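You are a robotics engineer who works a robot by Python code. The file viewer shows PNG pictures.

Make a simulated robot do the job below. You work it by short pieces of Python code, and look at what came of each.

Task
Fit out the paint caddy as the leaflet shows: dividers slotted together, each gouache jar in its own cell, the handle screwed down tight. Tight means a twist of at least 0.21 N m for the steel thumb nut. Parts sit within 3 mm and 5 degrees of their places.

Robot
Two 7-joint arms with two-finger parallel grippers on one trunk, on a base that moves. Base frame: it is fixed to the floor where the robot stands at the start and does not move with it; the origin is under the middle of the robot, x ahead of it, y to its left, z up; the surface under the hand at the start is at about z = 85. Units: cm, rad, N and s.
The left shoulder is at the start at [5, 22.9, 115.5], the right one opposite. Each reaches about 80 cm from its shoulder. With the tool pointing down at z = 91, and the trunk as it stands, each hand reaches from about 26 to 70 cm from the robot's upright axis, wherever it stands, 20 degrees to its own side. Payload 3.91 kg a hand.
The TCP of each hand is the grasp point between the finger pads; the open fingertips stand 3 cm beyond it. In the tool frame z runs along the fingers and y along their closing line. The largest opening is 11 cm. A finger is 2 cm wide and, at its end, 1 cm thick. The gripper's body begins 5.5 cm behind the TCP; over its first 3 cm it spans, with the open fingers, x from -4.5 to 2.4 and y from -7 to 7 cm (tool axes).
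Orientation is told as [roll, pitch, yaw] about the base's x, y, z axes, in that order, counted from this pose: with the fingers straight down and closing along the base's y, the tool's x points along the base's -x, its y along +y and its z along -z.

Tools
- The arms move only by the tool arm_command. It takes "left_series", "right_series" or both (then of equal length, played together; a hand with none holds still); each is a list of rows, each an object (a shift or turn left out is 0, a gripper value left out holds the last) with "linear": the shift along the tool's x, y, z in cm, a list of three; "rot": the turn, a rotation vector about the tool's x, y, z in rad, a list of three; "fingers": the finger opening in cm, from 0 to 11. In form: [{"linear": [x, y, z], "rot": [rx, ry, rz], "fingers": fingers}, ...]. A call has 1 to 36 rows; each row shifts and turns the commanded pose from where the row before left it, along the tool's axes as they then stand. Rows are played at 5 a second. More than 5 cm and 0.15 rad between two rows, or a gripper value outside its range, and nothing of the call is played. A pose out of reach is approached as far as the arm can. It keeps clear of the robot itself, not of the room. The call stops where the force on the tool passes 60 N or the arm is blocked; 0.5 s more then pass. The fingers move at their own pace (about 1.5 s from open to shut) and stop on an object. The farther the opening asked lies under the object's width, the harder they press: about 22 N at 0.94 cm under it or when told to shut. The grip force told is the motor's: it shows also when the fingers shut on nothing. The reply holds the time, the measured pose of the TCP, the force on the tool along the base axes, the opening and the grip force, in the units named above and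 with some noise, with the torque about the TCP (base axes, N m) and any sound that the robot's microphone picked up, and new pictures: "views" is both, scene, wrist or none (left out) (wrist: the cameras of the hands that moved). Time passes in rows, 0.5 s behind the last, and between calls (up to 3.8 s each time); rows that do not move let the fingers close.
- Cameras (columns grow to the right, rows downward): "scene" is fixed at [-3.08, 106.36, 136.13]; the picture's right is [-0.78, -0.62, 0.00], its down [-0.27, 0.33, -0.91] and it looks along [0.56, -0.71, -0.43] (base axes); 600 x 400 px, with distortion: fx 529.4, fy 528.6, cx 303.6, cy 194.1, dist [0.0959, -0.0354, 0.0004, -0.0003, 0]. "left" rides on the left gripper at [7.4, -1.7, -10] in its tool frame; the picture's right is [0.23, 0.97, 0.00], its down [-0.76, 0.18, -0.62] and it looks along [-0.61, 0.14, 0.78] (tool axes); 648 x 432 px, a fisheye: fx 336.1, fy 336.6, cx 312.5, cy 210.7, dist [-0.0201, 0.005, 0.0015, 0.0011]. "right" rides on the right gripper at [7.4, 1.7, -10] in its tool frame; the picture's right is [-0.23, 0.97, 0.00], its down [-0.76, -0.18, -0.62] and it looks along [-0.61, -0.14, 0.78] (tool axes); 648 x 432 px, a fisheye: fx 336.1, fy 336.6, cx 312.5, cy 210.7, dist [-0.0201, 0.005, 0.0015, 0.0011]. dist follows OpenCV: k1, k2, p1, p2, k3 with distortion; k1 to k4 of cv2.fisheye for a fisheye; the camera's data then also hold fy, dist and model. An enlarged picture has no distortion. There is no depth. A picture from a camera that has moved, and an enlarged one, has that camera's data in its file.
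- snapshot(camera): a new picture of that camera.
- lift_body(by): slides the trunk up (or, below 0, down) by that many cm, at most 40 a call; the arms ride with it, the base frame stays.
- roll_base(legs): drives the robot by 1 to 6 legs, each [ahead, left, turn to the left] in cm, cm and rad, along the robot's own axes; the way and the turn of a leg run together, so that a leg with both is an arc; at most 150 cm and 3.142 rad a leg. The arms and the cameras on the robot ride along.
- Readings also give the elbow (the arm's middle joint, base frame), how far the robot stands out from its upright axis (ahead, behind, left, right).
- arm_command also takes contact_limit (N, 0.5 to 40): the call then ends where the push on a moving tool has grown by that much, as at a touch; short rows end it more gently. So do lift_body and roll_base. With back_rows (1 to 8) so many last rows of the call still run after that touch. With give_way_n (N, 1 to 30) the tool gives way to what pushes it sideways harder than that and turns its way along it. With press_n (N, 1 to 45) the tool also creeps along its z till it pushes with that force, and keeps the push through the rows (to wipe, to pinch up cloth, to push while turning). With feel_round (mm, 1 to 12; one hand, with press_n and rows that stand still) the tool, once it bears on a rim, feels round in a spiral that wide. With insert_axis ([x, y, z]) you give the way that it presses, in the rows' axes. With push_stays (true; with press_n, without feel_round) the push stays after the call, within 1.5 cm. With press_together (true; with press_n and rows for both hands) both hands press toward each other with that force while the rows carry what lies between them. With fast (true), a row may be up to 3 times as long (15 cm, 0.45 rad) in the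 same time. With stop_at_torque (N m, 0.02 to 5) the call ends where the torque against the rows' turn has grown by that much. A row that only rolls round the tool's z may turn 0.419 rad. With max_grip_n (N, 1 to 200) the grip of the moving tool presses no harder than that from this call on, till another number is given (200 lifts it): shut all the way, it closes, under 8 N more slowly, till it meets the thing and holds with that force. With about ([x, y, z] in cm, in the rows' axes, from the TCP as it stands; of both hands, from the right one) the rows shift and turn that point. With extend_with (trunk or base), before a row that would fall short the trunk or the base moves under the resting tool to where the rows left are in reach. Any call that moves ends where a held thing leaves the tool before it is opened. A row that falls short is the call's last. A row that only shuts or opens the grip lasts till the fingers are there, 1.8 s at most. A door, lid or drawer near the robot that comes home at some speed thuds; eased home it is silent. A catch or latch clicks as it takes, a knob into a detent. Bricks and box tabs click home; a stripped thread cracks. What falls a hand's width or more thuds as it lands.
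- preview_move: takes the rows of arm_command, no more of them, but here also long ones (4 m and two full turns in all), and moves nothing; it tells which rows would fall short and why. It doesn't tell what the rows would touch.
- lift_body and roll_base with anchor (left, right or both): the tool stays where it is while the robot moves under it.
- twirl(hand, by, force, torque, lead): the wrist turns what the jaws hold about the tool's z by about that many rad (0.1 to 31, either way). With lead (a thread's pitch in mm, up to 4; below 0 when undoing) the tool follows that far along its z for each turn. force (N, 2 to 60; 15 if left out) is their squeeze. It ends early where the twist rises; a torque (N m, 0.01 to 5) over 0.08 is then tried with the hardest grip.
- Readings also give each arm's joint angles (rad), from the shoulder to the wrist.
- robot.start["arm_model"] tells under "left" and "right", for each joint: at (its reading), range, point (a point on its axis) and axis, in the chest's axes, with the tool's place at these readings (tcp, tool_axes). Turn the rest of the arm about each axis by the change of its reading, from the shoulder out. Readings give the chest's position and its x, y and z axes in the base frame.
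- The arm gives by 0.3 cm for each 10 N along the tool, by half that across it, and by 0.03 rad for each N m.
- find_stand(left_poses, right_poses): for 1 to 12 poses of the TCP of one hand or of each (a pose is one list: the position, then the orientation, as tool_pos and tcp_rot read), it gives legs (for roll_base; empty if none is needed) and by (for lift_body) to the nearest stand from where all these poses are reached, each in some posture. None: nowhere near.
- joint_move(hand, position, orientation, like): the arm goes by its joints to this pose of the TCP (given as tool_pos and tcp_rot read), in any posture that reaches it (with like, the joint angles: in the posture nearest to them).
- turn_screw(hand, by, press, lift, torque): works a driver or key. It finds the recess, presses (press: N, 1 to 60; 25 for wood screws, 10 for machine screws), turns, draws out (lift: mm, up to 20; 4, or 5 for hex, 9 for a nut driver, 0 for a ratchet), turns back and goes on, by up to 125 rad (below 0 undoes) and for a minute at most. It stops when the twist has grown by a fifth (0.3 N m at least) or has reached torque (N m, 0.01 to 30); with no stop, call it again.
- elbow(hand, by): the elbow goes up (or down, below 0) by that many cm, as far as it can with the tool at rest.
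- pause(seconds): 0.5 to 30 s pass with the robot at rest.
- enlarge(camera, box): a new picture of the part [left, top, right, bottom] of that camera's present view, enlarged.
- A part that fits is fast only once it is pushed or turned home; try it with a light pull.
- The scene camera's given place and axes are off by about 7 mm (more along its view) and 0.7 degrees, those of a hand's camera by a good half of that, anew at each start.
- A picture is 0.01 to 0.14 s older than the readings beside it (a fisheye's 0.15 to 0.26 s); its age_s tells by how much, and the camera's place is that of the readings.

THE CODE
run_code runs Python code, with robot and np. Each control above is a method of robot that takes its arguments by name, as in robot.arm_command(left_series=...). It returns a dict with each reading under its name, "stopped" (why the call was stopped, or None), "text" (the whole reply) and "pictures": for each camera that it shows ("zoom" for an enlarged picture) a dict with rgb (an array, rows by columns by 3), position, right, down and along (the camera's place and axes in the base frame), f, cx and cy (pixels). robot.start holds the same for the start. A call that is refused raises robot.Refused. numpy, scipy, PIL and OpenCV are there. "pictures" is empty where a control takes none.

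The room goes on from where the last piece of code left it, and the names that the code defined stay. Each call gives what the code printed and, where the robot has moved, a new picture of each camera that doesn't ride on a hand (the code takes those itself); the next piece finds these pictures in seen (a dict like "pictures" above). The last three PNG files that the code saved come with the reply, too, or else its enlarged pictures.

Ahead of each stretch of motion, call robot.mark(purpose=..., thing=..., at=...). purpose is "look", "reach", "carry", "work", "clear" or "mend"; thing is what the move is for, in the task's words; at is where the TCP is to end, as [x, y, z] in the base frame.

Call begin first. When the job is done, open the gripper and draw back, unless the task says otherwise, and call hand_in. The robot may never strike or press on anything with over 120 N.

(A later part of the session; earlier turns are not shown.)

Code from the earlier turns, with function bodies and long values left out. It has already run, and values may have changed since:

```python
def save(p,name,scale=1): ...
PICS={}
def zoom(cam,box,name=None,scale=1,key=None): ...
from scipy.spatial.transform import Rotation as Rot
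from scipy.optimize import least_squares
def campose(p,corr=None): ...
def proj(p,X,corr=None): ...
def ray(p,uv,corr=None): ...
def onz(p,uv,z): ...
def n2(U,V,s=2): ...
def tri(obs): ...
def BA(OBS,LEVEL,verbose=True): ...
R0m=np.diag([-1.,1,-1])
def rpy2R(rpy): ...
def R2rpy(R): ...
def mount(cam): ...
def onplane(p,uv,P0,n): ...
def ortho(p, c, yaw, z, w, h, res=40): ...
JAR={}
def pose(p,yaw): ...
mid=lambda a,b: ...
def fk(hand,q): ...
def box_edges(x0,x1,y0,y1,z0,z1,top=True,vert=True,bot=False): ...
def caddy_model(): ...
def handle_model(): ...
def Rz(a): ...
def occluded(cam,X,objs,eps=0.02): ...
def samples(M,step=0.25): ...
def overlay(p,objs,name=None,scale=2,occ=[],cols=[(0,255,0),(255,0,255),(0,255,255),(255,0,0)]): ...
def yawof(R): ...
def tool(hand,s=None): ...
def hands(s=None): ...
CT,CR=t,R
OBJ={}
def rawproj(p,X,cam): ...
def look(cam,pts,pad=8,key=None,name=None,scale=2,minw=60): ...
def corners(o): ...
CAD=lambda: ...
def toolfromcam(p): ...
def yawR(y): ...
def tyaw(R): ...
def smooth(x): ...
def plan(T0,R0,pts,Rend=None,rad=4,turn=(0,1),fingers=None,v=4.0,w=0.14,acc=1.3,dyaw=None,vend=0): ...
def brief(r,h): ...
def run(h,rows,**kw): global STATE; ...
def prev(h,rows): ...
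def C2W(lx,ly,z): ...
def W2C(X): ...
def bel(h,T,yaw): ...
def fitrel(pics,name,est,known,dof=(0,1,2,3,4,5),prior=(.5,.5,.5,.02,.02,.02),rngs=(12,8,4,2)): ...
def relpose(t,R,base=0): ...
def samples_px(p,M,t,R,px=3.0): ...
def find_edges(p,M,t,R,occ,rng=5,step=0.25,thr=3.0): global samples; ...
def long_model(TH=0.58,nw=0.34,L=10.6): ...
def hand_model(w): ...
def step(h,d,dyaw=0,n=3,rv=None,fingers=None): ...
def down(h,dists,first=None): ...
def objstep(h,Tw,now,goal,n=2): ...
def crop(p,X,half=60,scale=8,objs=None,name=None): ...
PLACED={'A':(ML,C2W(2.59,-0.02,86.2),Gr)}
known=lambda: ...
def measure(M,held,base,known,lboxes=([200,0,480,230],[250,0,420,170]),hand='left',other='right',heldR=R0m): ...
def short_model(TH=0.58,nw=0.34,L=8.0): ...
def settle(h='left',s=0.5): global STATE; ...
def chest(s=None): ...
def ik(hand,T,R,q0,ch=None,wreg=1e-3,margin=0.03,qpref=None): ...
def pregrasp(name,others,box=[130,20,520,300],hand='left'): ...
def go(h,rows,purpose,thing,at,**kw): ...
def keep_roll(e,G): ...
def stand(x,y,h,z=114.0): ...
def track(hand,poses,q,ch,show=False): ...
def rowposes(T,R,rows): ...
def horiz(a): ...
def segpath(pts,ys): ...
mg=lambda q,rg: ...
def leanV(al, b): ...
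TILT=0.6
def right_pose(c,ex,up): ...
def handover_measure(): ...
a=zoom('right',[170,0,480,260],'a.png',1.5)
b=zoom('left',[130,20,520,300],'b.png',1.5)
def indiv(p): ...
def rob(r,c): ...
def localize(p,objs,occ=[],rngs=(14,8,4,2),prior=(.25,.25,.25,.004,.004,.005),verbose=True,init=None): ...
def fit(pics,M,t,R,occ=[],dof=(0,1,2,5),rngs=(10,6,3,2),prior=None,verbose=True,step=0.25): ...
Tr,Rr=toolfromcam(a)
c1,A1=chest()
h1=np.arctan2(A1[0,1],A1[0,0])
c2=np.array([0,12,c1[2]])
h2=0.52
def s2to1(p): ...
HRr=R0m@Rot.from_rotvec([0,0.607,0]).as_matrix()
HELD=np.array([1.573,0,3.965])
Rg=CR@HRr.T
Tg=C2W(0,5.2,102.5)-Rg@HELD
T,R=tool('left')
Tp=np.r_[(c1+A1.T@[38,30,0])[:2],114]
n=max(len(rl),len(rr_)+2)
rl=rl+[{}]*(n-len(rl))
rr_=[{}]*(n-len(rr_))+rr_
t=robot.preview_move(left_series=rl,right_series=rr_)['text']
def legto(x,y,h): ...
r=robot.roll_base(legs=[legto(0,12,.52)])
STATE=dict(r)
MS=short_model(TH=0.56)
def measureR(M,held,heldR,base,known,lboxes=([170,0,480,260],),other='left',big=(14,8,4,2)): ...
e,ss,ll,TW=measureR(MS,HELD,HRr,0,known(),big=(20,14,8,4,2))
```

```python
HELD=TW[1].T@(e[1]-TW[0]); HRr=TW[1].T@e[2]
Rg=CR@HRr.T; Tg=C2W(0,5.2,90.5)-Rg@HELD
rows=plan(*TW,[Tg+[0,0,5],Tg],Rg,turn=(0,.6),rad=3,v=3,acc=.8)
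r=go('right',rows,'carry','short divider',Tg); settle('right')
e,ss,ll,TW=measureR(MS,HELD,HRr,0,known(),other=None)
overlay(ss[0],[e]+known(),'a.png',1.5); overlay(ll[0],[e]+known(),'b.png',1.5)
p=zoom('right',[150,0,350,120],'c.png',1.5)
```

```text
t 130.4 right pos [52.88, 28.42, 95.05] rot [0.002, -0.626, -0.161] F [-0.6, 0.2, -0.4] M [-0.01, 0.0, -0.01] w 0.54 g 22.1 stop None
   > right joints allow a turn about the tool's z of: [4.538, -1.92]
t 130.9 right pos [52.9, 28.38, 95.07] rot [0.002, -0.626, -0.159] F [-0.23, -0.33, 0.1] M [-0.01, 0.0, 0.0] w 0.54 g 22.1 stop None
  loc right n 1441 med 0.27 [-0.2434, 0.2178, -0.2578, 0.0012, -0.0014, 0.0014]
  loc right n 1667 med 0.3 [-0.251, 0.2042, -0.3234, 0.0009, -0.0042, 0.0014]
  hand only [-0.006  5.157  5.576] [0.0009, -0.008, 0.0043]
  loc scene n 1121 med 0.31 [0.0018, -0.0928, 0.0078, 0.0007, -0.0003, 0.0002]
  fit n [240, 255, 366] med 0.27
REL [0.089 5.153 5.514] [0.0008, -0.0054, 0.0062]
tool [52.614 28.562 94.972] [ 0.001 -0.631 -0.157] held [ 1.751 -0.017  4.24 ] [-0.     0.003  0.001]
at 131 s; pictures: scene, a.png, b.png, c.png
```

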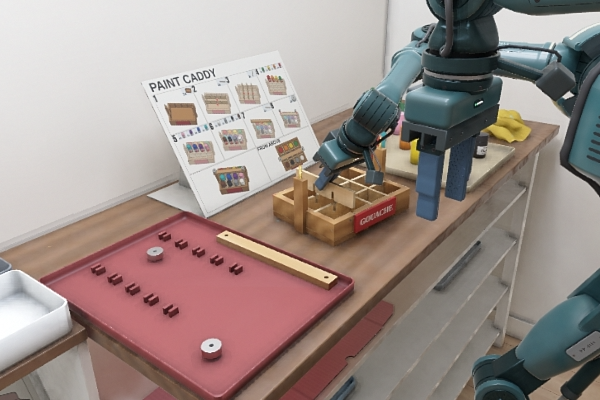

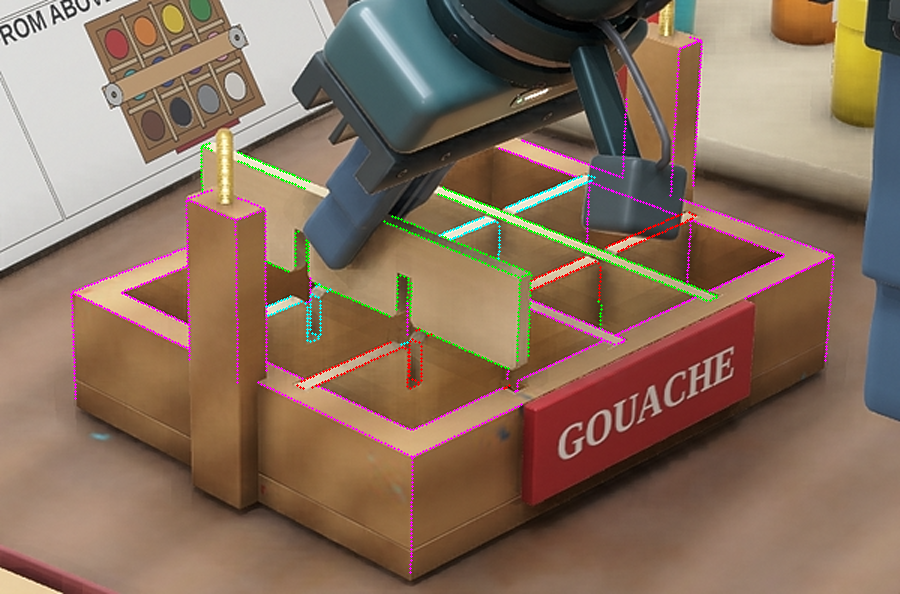

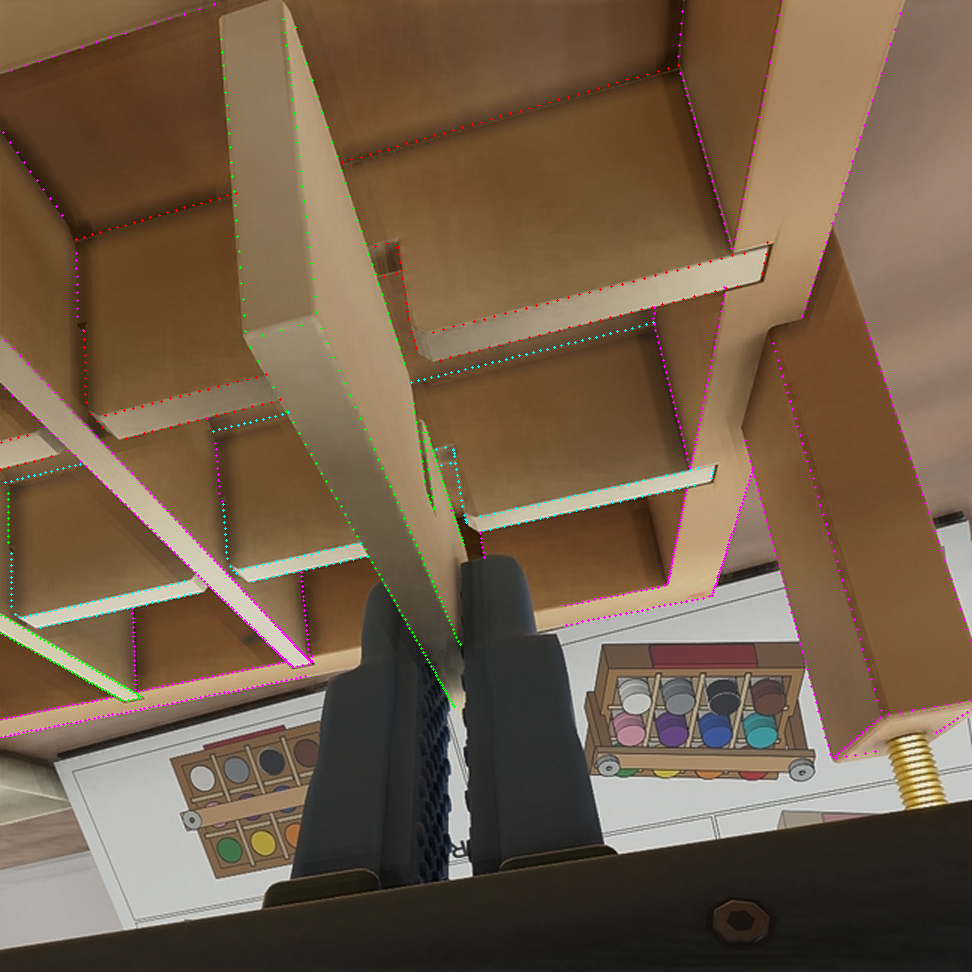

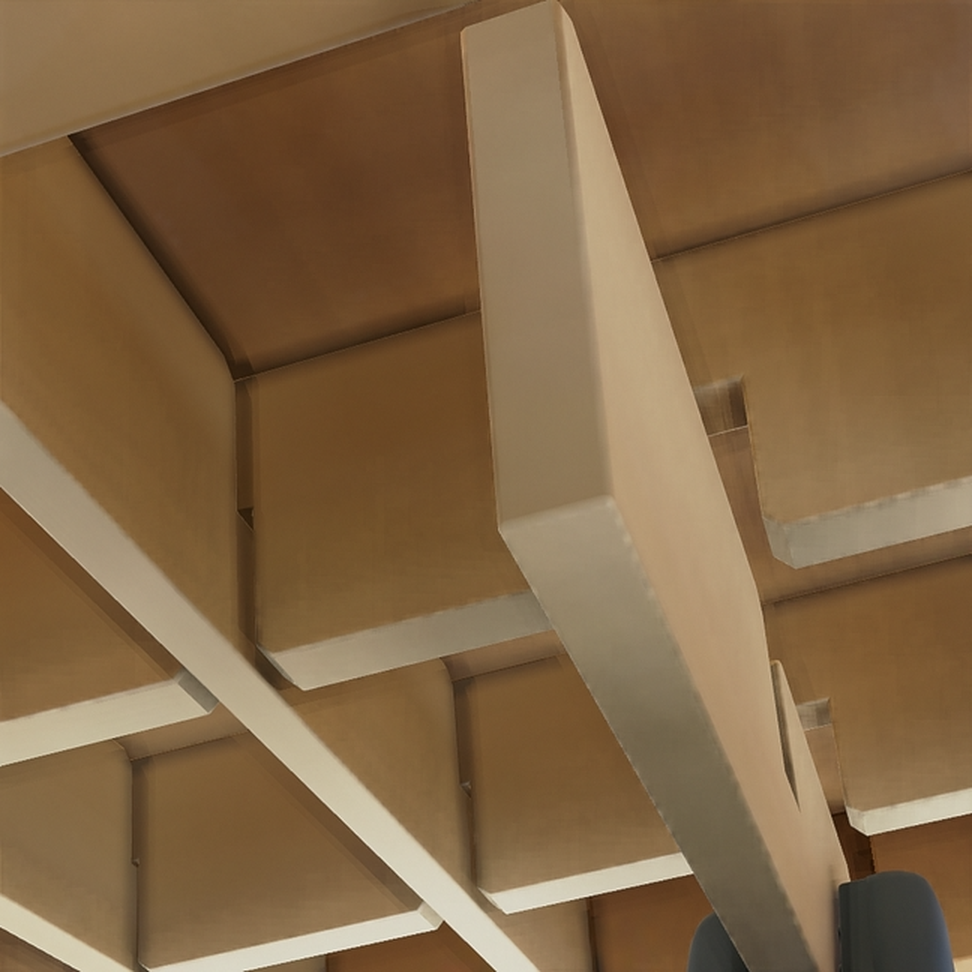

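```python
HELD=TW[1].T@(e[1]-TW[0]); HRr=TW[1].T@e[2]
r=run('right',objstep('right',TW[0],e[1:],(C2W(0.02,5.19,90.03),CR@Rot.from_rotvec([0.0008,-0.003,0.003]).as_matrix()),n=3)); settle('right')
e,ss,ll,TW=measureR(MS,HELD,HRr,0,known(),other=None)
p=zoom('right',[170,0,330,60],'c.png',1.5); crop(ss[1],C2W(-7.7,5.2,90),half=70,scale=5,name='b.png');
```

```text
t 131.7 right pos [52.71, 28.48, 94.54] rot [0.004, -0.624, -0.167] F [0.2, 0.8, -0.6] M [-0.01, -0.02, -0.02] w 0.54 g 21.7 stop None
   > right joints allow a turn about the tool's z of: [4.538, -1.92]
t 132.2 right pos [52.7, 28.47, 94.53] rot [0.004, -0.624, -0.169] F [0.23, 0.02, -0.21] M [-0.05, 0.01, -0.01] w 0.54 g 22.0 stop None
  loc right n 1413 med 0.27 [-0.3711, 0.076, -0.2447, 0.0018, -0.0011, 0.0014]
  loc right n 1706 med 0.29 [-0.376, 0.0572, -0.3013, 0.0016, -0.0034, 0.0016]
  hand only [-0.109  5.277  5.11 ] [0.0003, -0.0053, -0.0037]
  loc scene n 1081 med 0.3 [-0.0242, -0.1155, -0.0008, 0.0008, -0.0005, 0.0005]
  fit n [238, 254, 366] med 0.27
REL [-0.004  5.263  5.016] [0.0003, -0.0052, -0.0024]
tool [52.528 28.701 94.493] [ 0.001 -0.631 -0.165] held [ 1.751 -0.018  4.264] [-0.  0.  0.]
at 132 s; pictures: scene, c.png, b.png
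```

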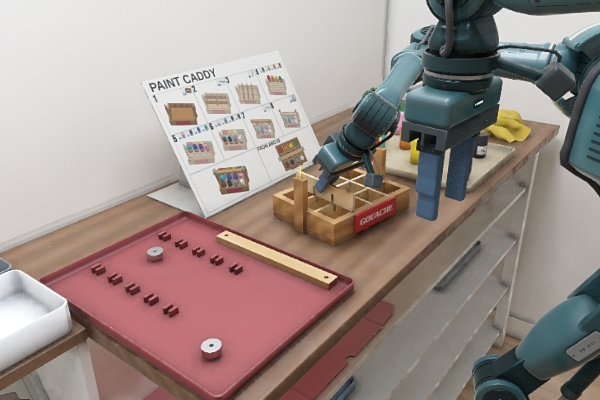

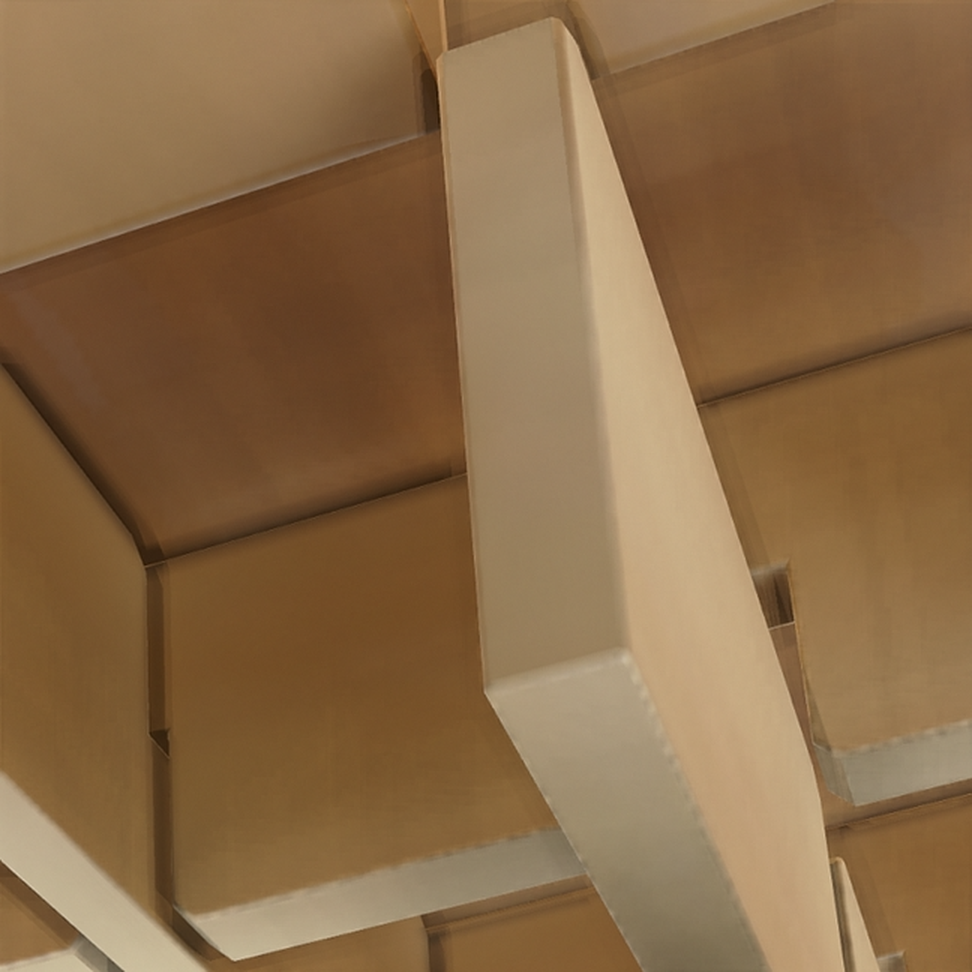

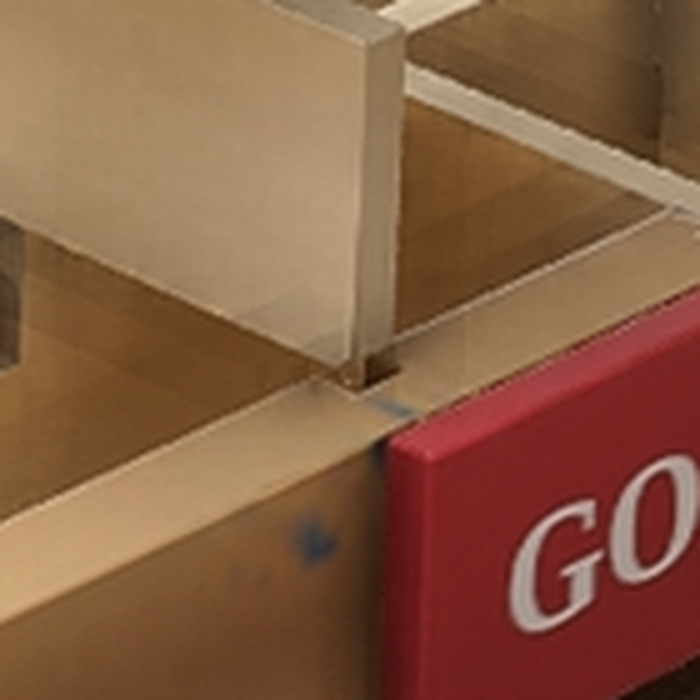

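```python
Tg=TW[0]+CR@[0,-0.07,-3.8]
r=go('right',down('right',[.04,.06,.08,.08,.08,.12,.15,.2],step('right',CR@[0.01,-0.06,-0.04],0,n=2)),'work','short divider',Tg,contact_limit=3); settle('right')
e,ss,ll,TW=measureR(MS,HELD,HRr,0,known(),other=None)
p=zoom('right',[170,0,330,60],'c.png',1); save(ss[0],'a.png',1.5)
```

```text
t 134.5 right pos [52.71, 28.4, 93.69] rot [0.006, -0.626, -0.169] F [1.2, 1.1, -0.5] M [0.04, -0.02, 0.03] w 0.54 g 22.1 stop None
   > right joints allow a turn about the tool's z of: [4.538, -1.92]
t 135.0 right pos [52.7, 28.38, 93.66] rot [0.006, -0.626, -0.17] F [1.54, 0.72, 0.69] M [0.03, -0.05, 0.07] w 0.54 g 22.3 stop None
  loc right n 1310 med 0.26 [-0.2399, 0.1459, -0.2969, 0.0026, -0.0048, -0.0001]
  loc right n 1647 med 0.24 [-0.2383, 0.1357, -0.3541, 0.002, -0.0072, -0.0001]
  hand only [-0.161  5.188  4.281] [0.0026, -0.0077, -0.0026]
  loc scene n 1054 med 0.3 [-0.0138, -0.0885, 0.008, 0.0008, -0.0006, 0.0002]
  fit n [221, 234, 352] med 0.29
REL [-0.05   5.176  4.179] [0.0026, -0.0068, -0.0008]
tool [52.459 28.61  93.655] [ 0.003 -0.633 -0.166] held [ 1.754 -0.016  4.263] [-0.     0.001  0.001]
at 135 s; pictures: scene, c.png, a.png
```

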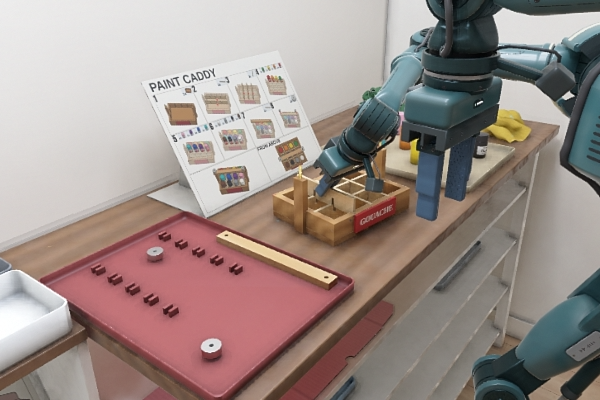

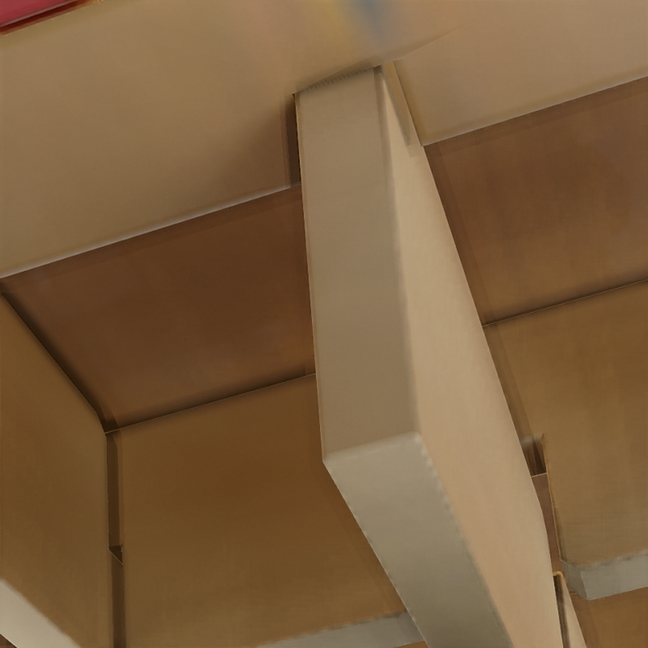

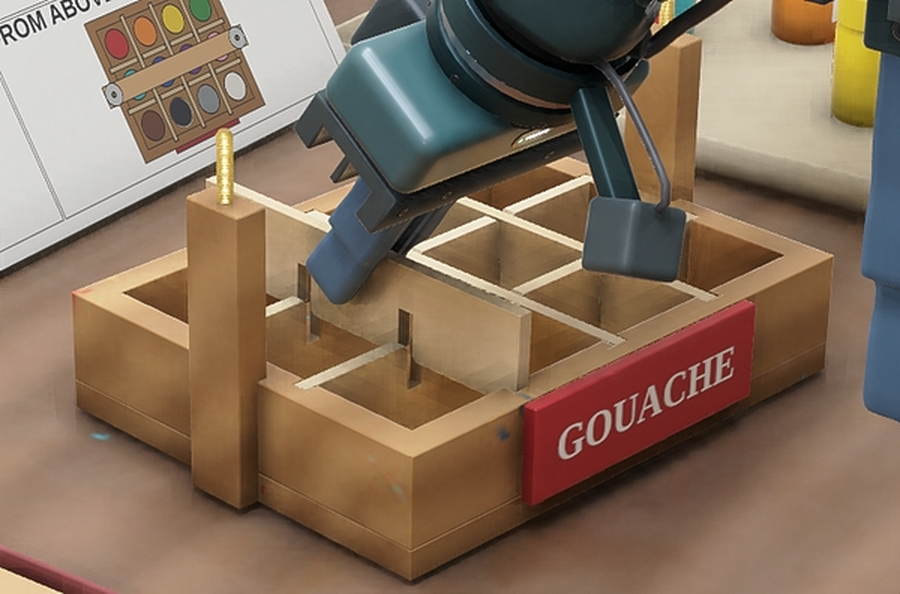

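```python
rows=down('right',[.4,.25,.25,.3,.4,.4,.2,.15,.1,.1,.1,.1,.1,.1],step('right',CR@[0.03,0.01,-0.4],n=1,rv=CR@[0,0.002,0]))
r=go('right',rows,'work','short divider',Tg,contact_limit=7); settle('right')
e,ss,ll,TW=measureR(MS,HELD,HRr,0,known(),other=None)
save(ss[0],'a.png',1.5); save(ll[0],'b.png',1.5)
```

```text
t 138.7 right pos [52.84, 28.37, 90.75] rot [0.006, -0.619, -0.17] F [1.6, -0.2, 0.5] M [0.02, -0.12, 0.0] w 0.54 g 21.9 stop stopped in row 15 (right hand): the force on the tool changed by as much as was asked; the commanded pose now lies on the row's line, as far along as the tool got
   > right joints allow a turn about the tool's z of: [4.538, -1.92]
   > stopped in row 15 (right hand): the force on the tool changed by as much as was asked; the commanded pose now lies on the row's line, as far along as the tool got
t 139.2 right pos [52.84, 28.37, 90.75] rot [0.004, -0.617, -0.17] F [0.43, 0.19, 0.49] M [0.0, -0.11, -0.02] w 0.54 g 22.3 stop None
  loc right n 1122 med 0.27 [-0.4459, 0.0642, -0.2443, 0.0013, -0.0038, 0.0001]
  loc right n 1472 med 0.26 [-0.4372, 0.0388, -0.268, 0.0017, -0.0044, 0.0007]
  hand only [-0.131  5.245  1.281] [0.0028, 0.003, -0.0012]
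  loc scene n 864 med 0.31 [0.0014, -0.104, 0.0297, 0.0009, -0.0003, 0.0002]
  fit n [94, 103, 172] med 0.34
REL [-0.041  5.222  1.204] [0.0028, 0.0016, -0.001]
tool [52.504 28.668 90.705] [ 0.004 -0.623 -0.165] held [ 1.744 -0.036  4.287] [-0.    -0.001 -0.   ]
at 139 s; pictures: scene, a.png, b.png
```

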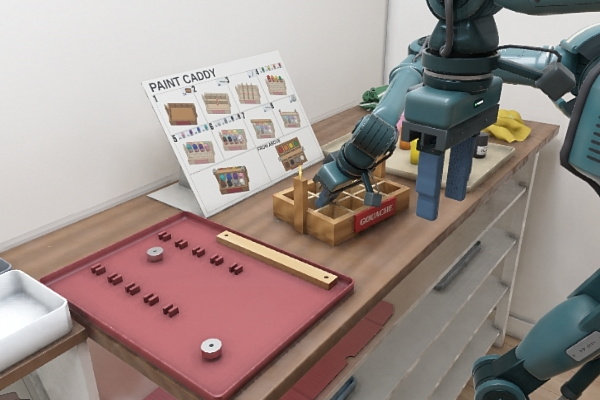

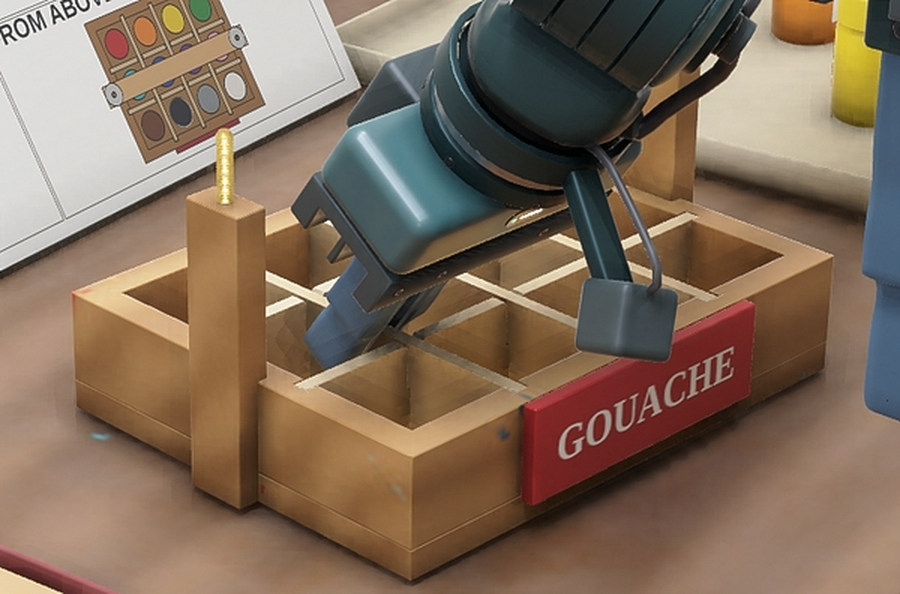

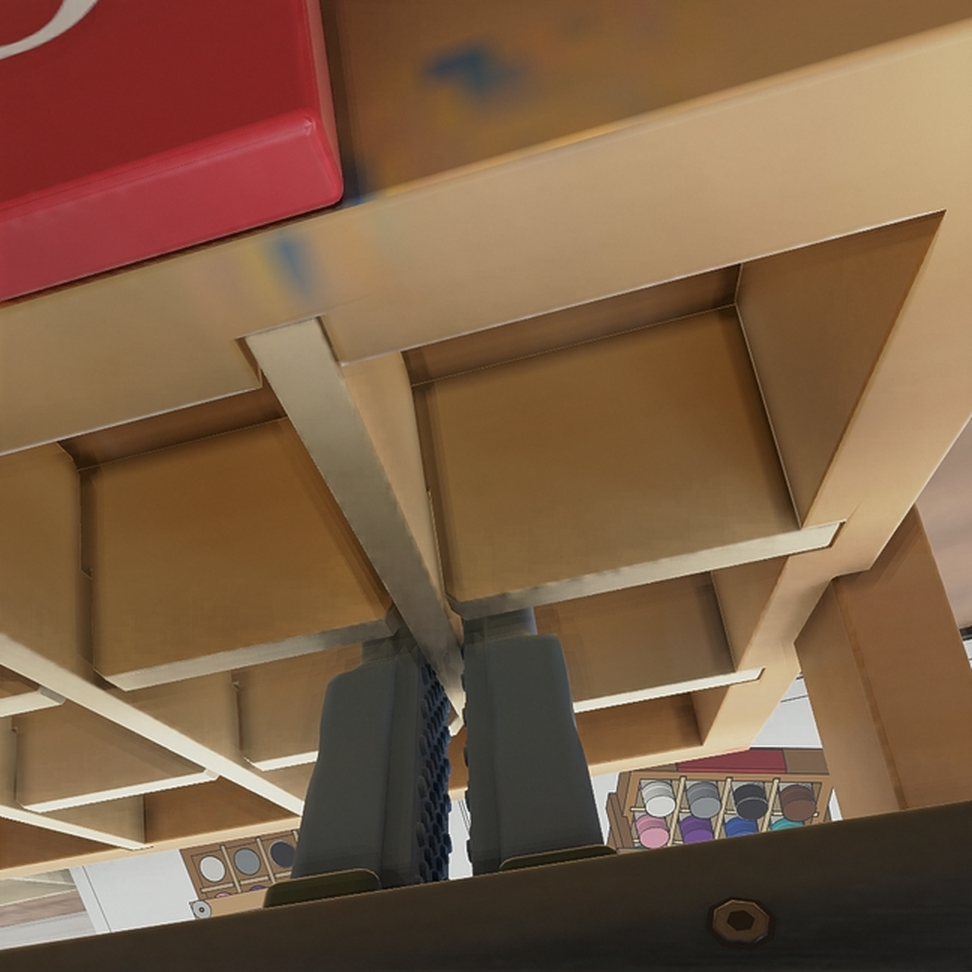

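```python
PLACED['D']=(MS,C2W(-0.03,5.2,86.2),CR); OBJ.pop('D',None)
JR,JH=1.8,6.22
CELL={}
for i,row in enumerate([['red','orange','yellow','green'],['teal','blue','purple','pink'],['brown','black','grey','white']]):
    for j,n in enumerate(row): CELL[n]=(5.2-5.2*i,7.8-5.2*j)
JPOS={n:np.r_[v[:2],85.2] for n,v in JAR.items()}
def jar_model(cam=None,t=None,full=True):
    E=[]; a=np.linspace(0,2*np.pi,33); c=lambda a,z,r=JR:(r*np.cos(a),r*np.sin(a),z)
    for i in range(32): E.append((c(a[i],JH,JR-.03),c(a[i+1],JH,JR-.03)))
    if cam is not None:
        d=cam-t; az=np.arctan2(d[1],d[0]); da=np.arccos(min(1,JR/np.hypot(d[0],d[1])))
        for s in (1,-1): E.append((c(az+s*da,.4),c(az+s*da,JH-.1)))
    B=[(-JR*np.cos(k)*.97,JR*np.cos(k)*.97,-JR*np.sin(k)*.97,JR*np.sin(k)*.97,0,JH-.03) for k in (.2,.5,.785,1.07,1.37)]
    return dict(E=np.array(E,float),B=np.array(B,float))
MJ0=jar_model(); MJ0['B']=MJ0['B']*np.array([1.1,1.1,1.1,1.1,1,1.02])
def jarobj(t,p=None): return (jar_model(campose(p)[0],t) if p is not None else MJ0,np.array(t,float),np.eye(3))
def boxpts(x0,x1,y0,y1,z0,z1,s=.5):
    g=[np.linspace(a,b,max(2,int((b-a)/s)+1)) for a,b in ((x0,x1),(y0,y1),(z0,z1))]; X=np.stack(np.meshgrid(*g),-1).reshape(-1,3)
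    return X[(np.isclose(X,[x0,y0,z0])|np.isclose(X,[x1,y1,z1])).any(1)]
def handpts(w,hand='right'):
    Pp=[boxpts(-2.4,2.4,-7,7,-7.5,-5.5,.6),boxpts(-4.6,-2.4,-1.8,1.8,-9,-5.5,.6),boxpts(-3,3,-7,7,-10,-7.5,1),boxpts(5.5,10,-3.5,3.5,-12,-8,1)]
    for s in (1,-1): Pp+=[boxpts(-1,1,*sorted((s*w/2,s*(w/2+1.0))),1,3.05,.4),boxpts(-1.1,1.1,*sorted((s*w/2,s*(w/2+1.65))),-5.5,1.0,.5)]
    return np.vstack(Pp)
def sd_box(Y,b):
    c=np.array([b[0]+b[1],b[2]+b[3],b[4]+b[5]])/2; h=np.array([b[1]-b[0],b[3]-b[2],b[5]-b[4]])/2; q=np.abs(Y-c)-h
    return np.linalg.norm(np.maximum(q,0),axis=1)+np.minimum(q.max(1),0)
def sd_cyl(X,t,r,h):
    q=np.stack([np.hypot(X[:,0]-t[0],X[:,1]-t[1])-r,np.abs(X[:,2]-t[2]-h/2)-h/2],1); return np.linalg.norm(np.maximum(q,0),axis=1)+np.minimum(q.max(1),0)
def clear(X,skip=(),jp=None,walls=True):
    jp=jp or JPOS; Y=(X-CT)@CR; d=[sd_cyl(X,t,JR,JH).min() for n,t in jp.items() if n not in skip]
    if walls: d.append(sd_box(Y,(-9.3,8.8,-11.4,11.4,0,4.8)).min())
    for s in (1,-1): d+=[sd_box(Y,(-1.24,1.24,*sorted((s*10.92,s*12.28)),0,11.2)).min(),sd_cyl(Y,[0,s*11.6,11],.3,2.9).min()]
    return min(d)
DEPTH=1.7; ZG=JH-DEPTH+3
ORDER=['red','orange','yellow','green','teal','blue','purple','pink','brown','black','grey','white']
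ys=np.arange(-2.2,0.31,.2); print('yaw     ',ys.round(1)); jp=dict(JPOS)
for n in ORDER:
    a=[clear(handpts(5.2)@yawR(y).T+jp[n]+[0,0,ZG],(n,),jp) for y in ys]; jp[n]=C2W(*CELL[n],86.2)
    b=[clear(handpts(4.5)@yawR(y).T+jp[n]+[0,0,ZG],(n,),jp,walls=False) for y in ys]
    print(f'{n:7s}p',np.minimum(a,3).round(1)); print('       c',np.minimum(b,3).round(1))
```

```text
yaw      [-2.2 -2.  -1.8 -1.6 -1.4 -1.2 -1.  -0.8 -0.6 -0.4 -0.2  0.   0.2]
red    p [0.9 1.7 2.5 3.  3.  3.  3.  2.9 2.2 1.4 0.7 0.4 0.4]
       c [0.3 0.3 0.8 1.8 2.6 2.8 2.8 2.8 2.8 2.8 2.7 1.9 0.9]
orange p [2.7 2.5 2.5 2.6 2.4 1.8 1.5 1.3 1.1 1.3 1.1 1.2 1.6]
       c [1.8 2.2 2.7 2.6 2.1 1.6 1.  0.4 0.1 0.  0.1 0.1 0. ]
yellow p [2.7 2.6 2.8 3.  3.  3.  3.  3.  3.  3.  3.  3.  3. ]
       c [1.8 2.2 2.7 2.6 2.1 1.6 1.  0.4 0.1 0.  0.1 0.1 0. ]
green  p [2.8 2.  1.3 0.9 0.8 0.9 0.8 1.  1.5 2.3 3.  3.  3. ]
       c [1.3 2.  1.5 0.5 0.3 0.3 0.3 0.3 0.1 0.  0.1 0.1 0. ]
teal   p [1.9 2.4 3.  3.  3.  3.  3.  3.  3.  3.  2.4 1.9 1.6]
       c [ 0.1  0.   0.1  0.1  0.   0.2  0.4 -0.1 -0.5 -0.6 -0.6 -0.6 -0.4]
blue   p [3. 3. 3. 3. 3. 3. 3. 3. 3. 3. 3. 3. 3.]
       c [0.1 0.  0.1 0.1 0.  0.2 0.6 0.4 0.1 0.  0.1 0.1 0. ]
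purple p [3.  3.  3.  3.  3.  3.  3.  3.  2.6 2.3 2.4 2.4 2.3]
       c [0.1 0.  0.1 0.1 0.  0.2 0.6 0.4 0.1 0.  0.1 0.1 0. ]
pink   p [3. 3. 3. 3. 3. 3. 3. 3. 3. 3. 3. 3. 3.]
       c [ 0.1  0.   0.1  0.1  0.   0.2  0.4 -0.1 -0.5 -0.6 -0.6 -0.6 -0.4]
brown  p [3.  3.  2.9 2.8 2.9 2.8 2.9 3.  3.  3.  3.  3.  3. ]
       c [0.1 0.  0.1 0.1 0.  0.2 0.3 0.3 0.5 1.5 2.  1.3 1.3]
black  p [0.7 0.8 0.8 0.8 1.1 1.8 1.8 1.2 0.9 1.1 1.  1.  1.3]
       c [0.1 0.  0.1 0.1 0.  0.2 0.6 0.4 0.1 0.  0.1 0.1 0. ]
grey   p [3. 3. 3. 3. 3. 3. 3. 3. 3. 3. 3. 3. 3.]
       c [0.1 0.  0.1 0.1 0.  0.2 0.6 0.4 0.1 0.  0.1 0.1 0. ]
white  p [3. 3. 3. 3. 3. 3. 3. 3. 3. 3. 3. 3. 3.]
       c [0.1 0.  0.1 0.1 0.  0.2 0.6 0.4 0.1 0.  0.1 0.1 0. ]
at 139 s; pictures: none, as the robot has not moved
```

```python
p=PICS['R0f2']; T,R=toolfromcam(p)
for uv in [(152,243),(215,236),(270,280),(335,362),(438,368),(545,480),(640,560),(830,738)]:
    print(uv,R.T@(onplane(p,n2(*uv,1.5),T+R@[1,0,0],R[:,0])-T)-[0,5.5,0])
DEPTH=1.5; ZG=JH-DEPTH+3
ys=np.arange(-1.9,-0.59,.1); print('yaw     ',ys.round(1)); jp=dict(JPOS)
for n in ORDER:
    jp[n]=C2W(*CELL[n],86.2)
    b=[clear(handpts(4.3)@yawR(y).T+jp[n]+[0,0,ZG],(n,),jp,walls=False) for y in ys]
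    print(f'{n:7s}c',np.minimum(b,3).round(2))
```

```text
(152, 243) [1.    0.33  2.918]
(215, 236) [1.    0.812 2.797]
(270, 280) [1.    0.891 1.813]
(335, 362) [1.    0.797 0.362]
(438, 368) [1.    1.347 0.006]
(545, 480) [ 1.     1.278 -1.551]
(640, 560) [ 1.     1.322 -2.498]
(830, 738) [ 1.     1.317 -4.135]
yaw      [-1.9 -1.8 -1.7 -1.6 -1.5 -1.4 -1.3 -1.2 -1.1 -1.  -0.9 -0.8 -0.7 -0.6]
red    c [0.54 0.91 1.35 1.81 2.25 2.63 2.97 3.   3.   3.   3.   3.   3.   3.  ]
orange c [2.47 2.7  2.81 2.57 2.34 2.11 1.9  1.67 1.41 1.1  0.8  0.55 0.33 0.18]
yellow c [2.47 2.7  2.81 2.57 2.34 2.11 1.9  1.67 1.41 1.1  0.8  0.55 0.33 0.18]
green  c [2.01 1.57 1.09 0.67 0.52 0.52 0.52 0.52 0.52 0.52 0.52 0.52 0.33 0.18]
teal   c [ 0.18  0.24  0.25  0.21  0.12  0.1   0.16  0.3   0.51  0.48  0.15 -0.14 -0.23 -0.58]
blue   c [0.18 0.24 0.25 0.21 0.12 0.1  0.16 0.3  0.51 0.75 0.8  0.55 0.33 0.18]
purple c [0.18 0.24 0.25 0.21 0.12 0.1  0.16 0.3  0.51 0.75 0.8  0.55 0.33 0.18]
pink   c [ 0.18  0.24  0.25  0.21  0.12  0.1   0.16  0.3   0.51  0.48  0.15 -0.14 -0.23 -0.58]
brown  c [0.18 0.24 0.25 0.21 0.12 0.1  0.16 0.3  0.51 0.52 0.52 0.52 0.52 0.64]
black  c [0.18 0.24 0.25 0.21 0.12 0.1  0.16 0.3  0.51 0.75 0.8  0.55 0.33 0.18]
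grey   c [0.18 0.24 0.25 0.21 0.12 0.1  0.16 0.3  0.51 0.75 0.8  0.55 0.33 0.18]
white  c [0.18 0.24 0.25 0.21 0.12 0.1  0.16 0.3  0.51 0.75 0.8  0.55 0.33 0.18]
at 139 s; pictures: none, as the robot has not moved
```

```python
def handpts(w,hand='right'):
    Pp=[boxpts(-2.4,2.4,-7,7,-7.5,-5.5,.6),boxpts(-4.6,-2.4,-1.8,1.8,-9,-5.5,.6),boxpts(-3,3,-7,7,-10,-7.5,1),boxpts(5.5,10,-3.5,3.5,-12,-8,1)]
    for s in (1,-1): Pp+=[boxpts(-1,1,*sorted((s*w/2,s*(w/2+1.0))),.4,3.1,.4),boxpts(-1.1,1.1,*sorted((s*w/2,s*(w/2+1.45))),-5.5,.4,.5)]
    return np.vstack(Pp)
DEPTH=1.6; ZG=JH-DEPTH+3
ys=np.arange(-2.0,-0.19,.05); jp=dict(JPOS); YP={};YC={}; prevy=-0.9
for n in ORDER:
    a=np.array([clear(handpts(5.2)@yawR(y).T+jp[n]+[0,0,ZG],(n,),jp) for y in ys]); jp[n]=C2W(*CELL[n],86.2)
    b=np.array([clear(handpts(4.4)@yawR(y).T+jp[n]+[0,0,ZG],(n,),jp,walls=False) for y in ys])
    j=np.argmax(np.minimum(b,1.0)-.25*np.abs(ys-prevy)); i=np.argmax(np.minimum(a,1.3)-.25*np.abs(ys-ys[j])-.05*np.abs(ys-prevy)); YP[n],YC[n]=ys[i],ys[j]; prevy=ys[j]
    print(n,round(ys[i],2),round(a[i],2),round(ys[j],2),round(b[j],2))
def pathclear(T,R,rows,pts,skip,ends=(0,0)):
    ps=rowposes(T,R,rows); out=[]; T0=T; Te=ps[-1][0]; prev_=(T,R)
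    for T1,R1 in ps:
        for s in (.33,.66,1):
            Tm=prev_[0]*(1-s)+T1*s
            if np.hypot(*(Tm-T0)[:2])<ends[0] or np.hypot(*(Tm-Te)[:2])<ends[1]: continue
            out.append(clear(pts@R1.T+Tm,skip))
        prev_=(T1,R1)
    return min(out)
T,R=TW[0],tool('right')[1]; R=Rz(tyaw(TW[1])-tyaw(R))@R
g=JPOS['red']+[0,0,ZG]
rows=plan(T,R,[T-5*R[:,2],[52,20,105],np.r_[g[:2],103],g],yawR(YP['red']),rad=[3,8,6],turn=(.12,.8),fingers=[(.15,5.2)])
print(len(rows),pathclear(T,R,rows,handpts(5.2),('red',),(2.5,0.1)),pathclear(T,R,rows,handpts(2.6),('red',),(1.9,3)))
robot.mark(purpose='clear',thing='short divider',at=(T-5*R[:,2]).round(1).tolist())
print(robot.preview_move(right_series=rows)['text'])
```

```text
red -0.9 3.23 -0.9 2.92
orange -1.0 1.96 -1.0 1.09
yellow -1.0 4.89 -1.0 1.09
green -1.7 1.5 -1.7 1.05
teal -1.05 5.35 -1.05 0.52
blue -0.95 8.2 -0.95 0.9
purple -0.95 3.88 -0.95 0.9
pink -1.05 5.84 -1.05 0.52
brown -0.5 4.48 -0.5 1.02
black -0.95 1.96 -0.95 0.9
grey -0.95 7.04 -0.95 0.9
white -0.95 28.09 -0.95 0.9
17 2.275144380732205 1.966802018621474
every row is in reach
at 139 s; pictures: scene
```

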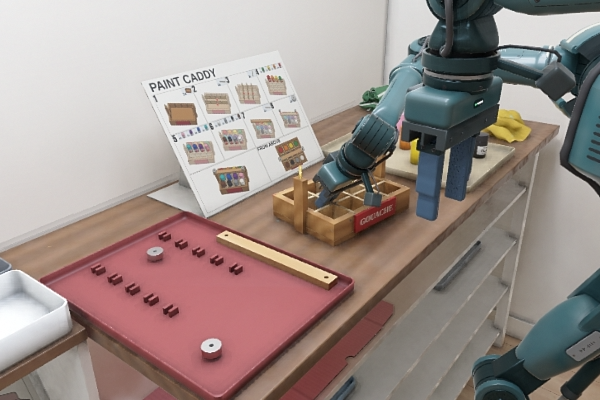

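```python
r=run('right',[{'fingers':2.4}])
r=go('right',rows,'reach','red gouache jar',g); settle('right'); print(STATE['right_joint angles'],STATE['right_elbow'])
def seejar(n,t0,z_dof=True,box=[215,110,425,290],name='a.png',init=None,others=()):
    a=zoom('right',box); a['hands']=hands()
    if init is not None: a['dpose']=np.array(init,float)
    t=np.array(t0,float)
    for rngs in ((20,12),(6,3,2)):
        M,_,_=jarobj(t,a); t,_=fit([a],M,t,np.eye(3),occ=list(others),dof=(0,1,2) if z_dof else (0,1),prior=(.5,.5,.15,1,1,1),rngs=rngs,verbose=rngs[0]==6)
    Tw,Rw=toolfromcam(a)
    if name: overlay(a,[jarobj(t,a)],name,1.2)
    return t,Tw,Rw,a
DPR=np.array([-.3,.15,-.25,0,0,0])
t,Tw,Rw,a=seejar('red',JPOS['red'],init=DPR); print(t,JPOS['red'],Tw,'jar top in tool',Rw.T@(t+[0,0,JH]-Tw))
look('scene',corners(CAD()),name='b.png',scale=1.5);
```

```text
t 139.8 right pos [52.69, 28.53, 90.76] rot [0.005, -0.617, -0.17] F [0.03, -0.02, 0.13] M [0.01, 0.04, 0.01] w 2.41 g 0.0 stop None
   > right joints allow a turn about the tool's z of: [4.538, -1.92]
t 143.6 right pos [63.29, -6.27, 92.79] rot [0.0, 0.003, -0.898] F [0.7, 0.9, 0.2] M [-0.02, 0.0, 0.0] w 5.23 g 0.1 stop None
   > right joints allow a turn about the tool's z of: [4.363, -1.396]
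t 144.1 right pos [63.29, -6.24, 92.82] rot [0.0, 0.003, -0.898] F [-0.03, -0.27, 0.56] M [-0.02, 0.02, -0.03] w 5.23 g 0.2 stop None
[1.587, 1.3, -1.641, 1.504, -1.562, 1.517, -1.501] [40.06, -25.06, 113.49]
  fit n [273] med 0.48
[62.902 -6.368 85.052] [63.054 -6.231 85.2  ] [63.233 -6.219 92.713] jar top in tool [ 0.09  -0.345  1.442]
at 144 s; pictures: scene, a.png, b.png
```

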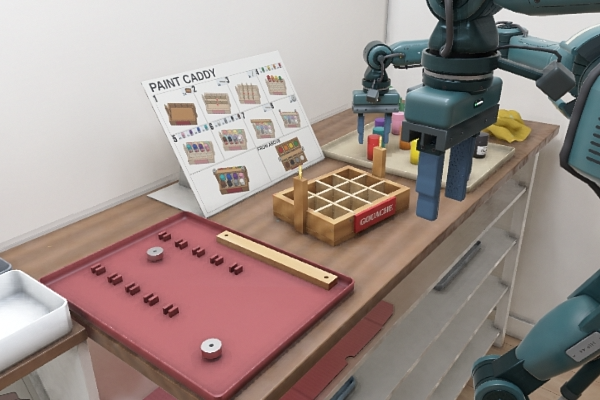

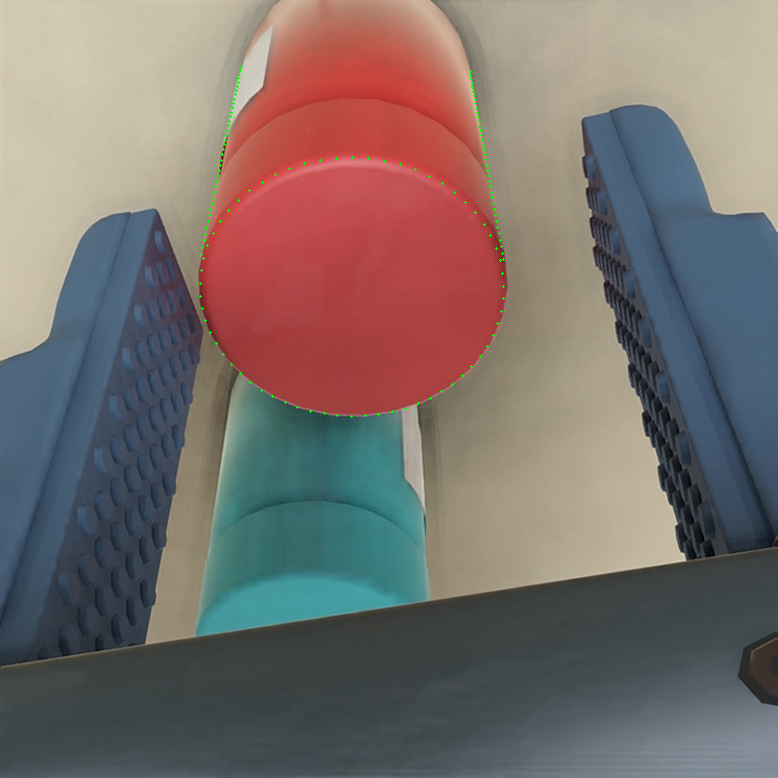

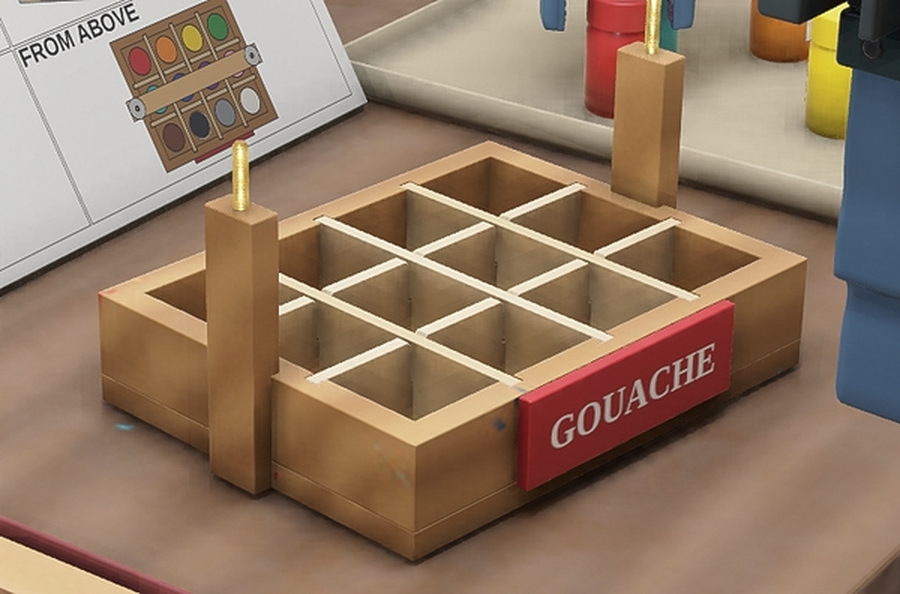

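```python
aa=np.linspace(0,2*np.pi,16,endpoint=False)
JP=np.array([[JR*np.cos(k),JR*np.sin(k),z] for k in aa for z in np.linspace(ZG-JH,ZG,7)])
def route(T,R,g,yaw,pts,skip,need=1.0,fingers=None,ends=(.6,.6),**kw):
    best=None
    for z in (100,101.5,103,104.5,106,107.5,109,110.5):
        if z<max(T[2],g[2])+2: continue
        for ra,rb in ((9,7),(7,5),(5,4),(3.5,3)):
            rows=plan(T,R,[np.r_[T[:2],z],np.r_[g[:2],z],g],yawR(yaw),rad=[ra,rb],turn=(.15,.8),fingers=fingers,**kw)
            c=pathclear(T,R,rows,pts,skip,ends)
            if c>=need: print(f'  route z {z} rad {ra},{rb} rows {len(rows)} clear {c:.2f}'); return rows
    raise RuntimeError('no route')
def grip_and_carry(n,off):
    """off: jar top in the tool frame"""
    dx=off[0] if abs(off[0])>.15 else 0; dz=off[2]-(3-DEPTH) if abs(off[2]-(3-DEPTH))>.12 else 0
    d=np.array([dx,off[1],dz])
    rows=[{'linear':(d*.6).tolist(),'fingers':4.2},{'linear':(d*.4).tolist()},{'fingers':0.0}] if np.abs(d).max()>.1 else [{'fingers':0.0}]
    r=run('right',rows); assert 3.2<r['right_width']<3.8
    rest=np.array([off[0]-dx,0,off[2]-dz+JH])
    T,R=tool('right'); R=Rz(YP[n]-tyaw(R))@R; T=JPOS[n]-R@rest
    g=C2W(*CELL[n],90.35)-yawR(YC[n])@rest+BIAS.get('cell',0)
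    rows=route(T,R,g,YC[n],np.vstack([handpts(3.6),JP]),(n,),need=1.0 if n not in ('teal','pink') else .6,acc=1.1)
    r=go('right',rows,'carry',n+' gouache jar',g); settle('right')
    return rest
def jars_in(): return [n for n in JPOS if JPOS[n][2]>86]
def seecell(n,rest,name='a.png'):
    T,R=tool('right'); est=jarobj(T+R@rest); occ=[est]+[jarobj(JPOS[k]) for k in jars_in() if k!=n]
    w=zoom('right',[110,0,520,290]); w['hands']=hands()
    x=localize(w,known(),occ=occ,rngs=(12,7,4,2),init=DPR)
    Tw,Rw=toolfromcam(w); t,_,_,a=seejar(n,Tw+Rw@rest,init=x,name=None)
    top=Rw.T@(t+[0,0,JH]-Tw); err=W2C(t)-np.r_[CELL[n],1.2]
    print('  jar top in tool',top,'off cell',err,'tool',Tw,R2rpy(Rw))
    if name: overlay(w,[jarobj(t,w)]+known(),name,1.5,occ=occ[1:])
    return t,err,(Tw,Rw),top
BIAS={}
rest=grip_and_carry('red',Rw.T@(t+[0,0,JH]-Tw))
t,err,TW,top=seecell('red',rest)
look('scene',np.vstack([corners(CAD()),TW[0]]),name='b.png',scale=1.5);
```

```text
t 145.5 right pos [63.01, -6.6, 92.79] rot [0.0, 0.002, -0.898] F [0.3, -0.5, 0.5] M [0.0, -0.05, 0.02] w 3.49 g 21.7 stop None
   > right joints allow a turn about the tool's z of: [4.363, -1.396]
  route z 101.5 rad 9,7 rows 15 clear 2.23
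t 148.9 right pos [59.06, 29.89, 97.99] rot [0.0, 0.002, -0.898] F [0.3, 1.0, -0.4] M [0.01, -0.05, -0.01] w 3.49 g 21.7 stop None
   > right joints allow a turn about the tool's z of: [4.014, -1.92]
t 149.4 right pos [59.07, 29.86, 97.97] rot [0.0, 0.002, -0.898] F [-0.09, -0.15, -1.09] M [-0.02, 0.07, -0.01] w 3.49 g 22.1 stop None
  loc right n 1726 med 0.31 [-0.3087, 0.2904, -0.1619, -0.0026, -0.0021, -0.0007]
  fit n [229] med 0.35
  jar top in tool [ 0.119 -0.026  1.453] off cell [-0.235 -0.007  4.159] tool [59.01  30.158 98.033] [-0.004 -0.003 -0.896]
at 149 s; pictures: scene, a.png, b.png
```

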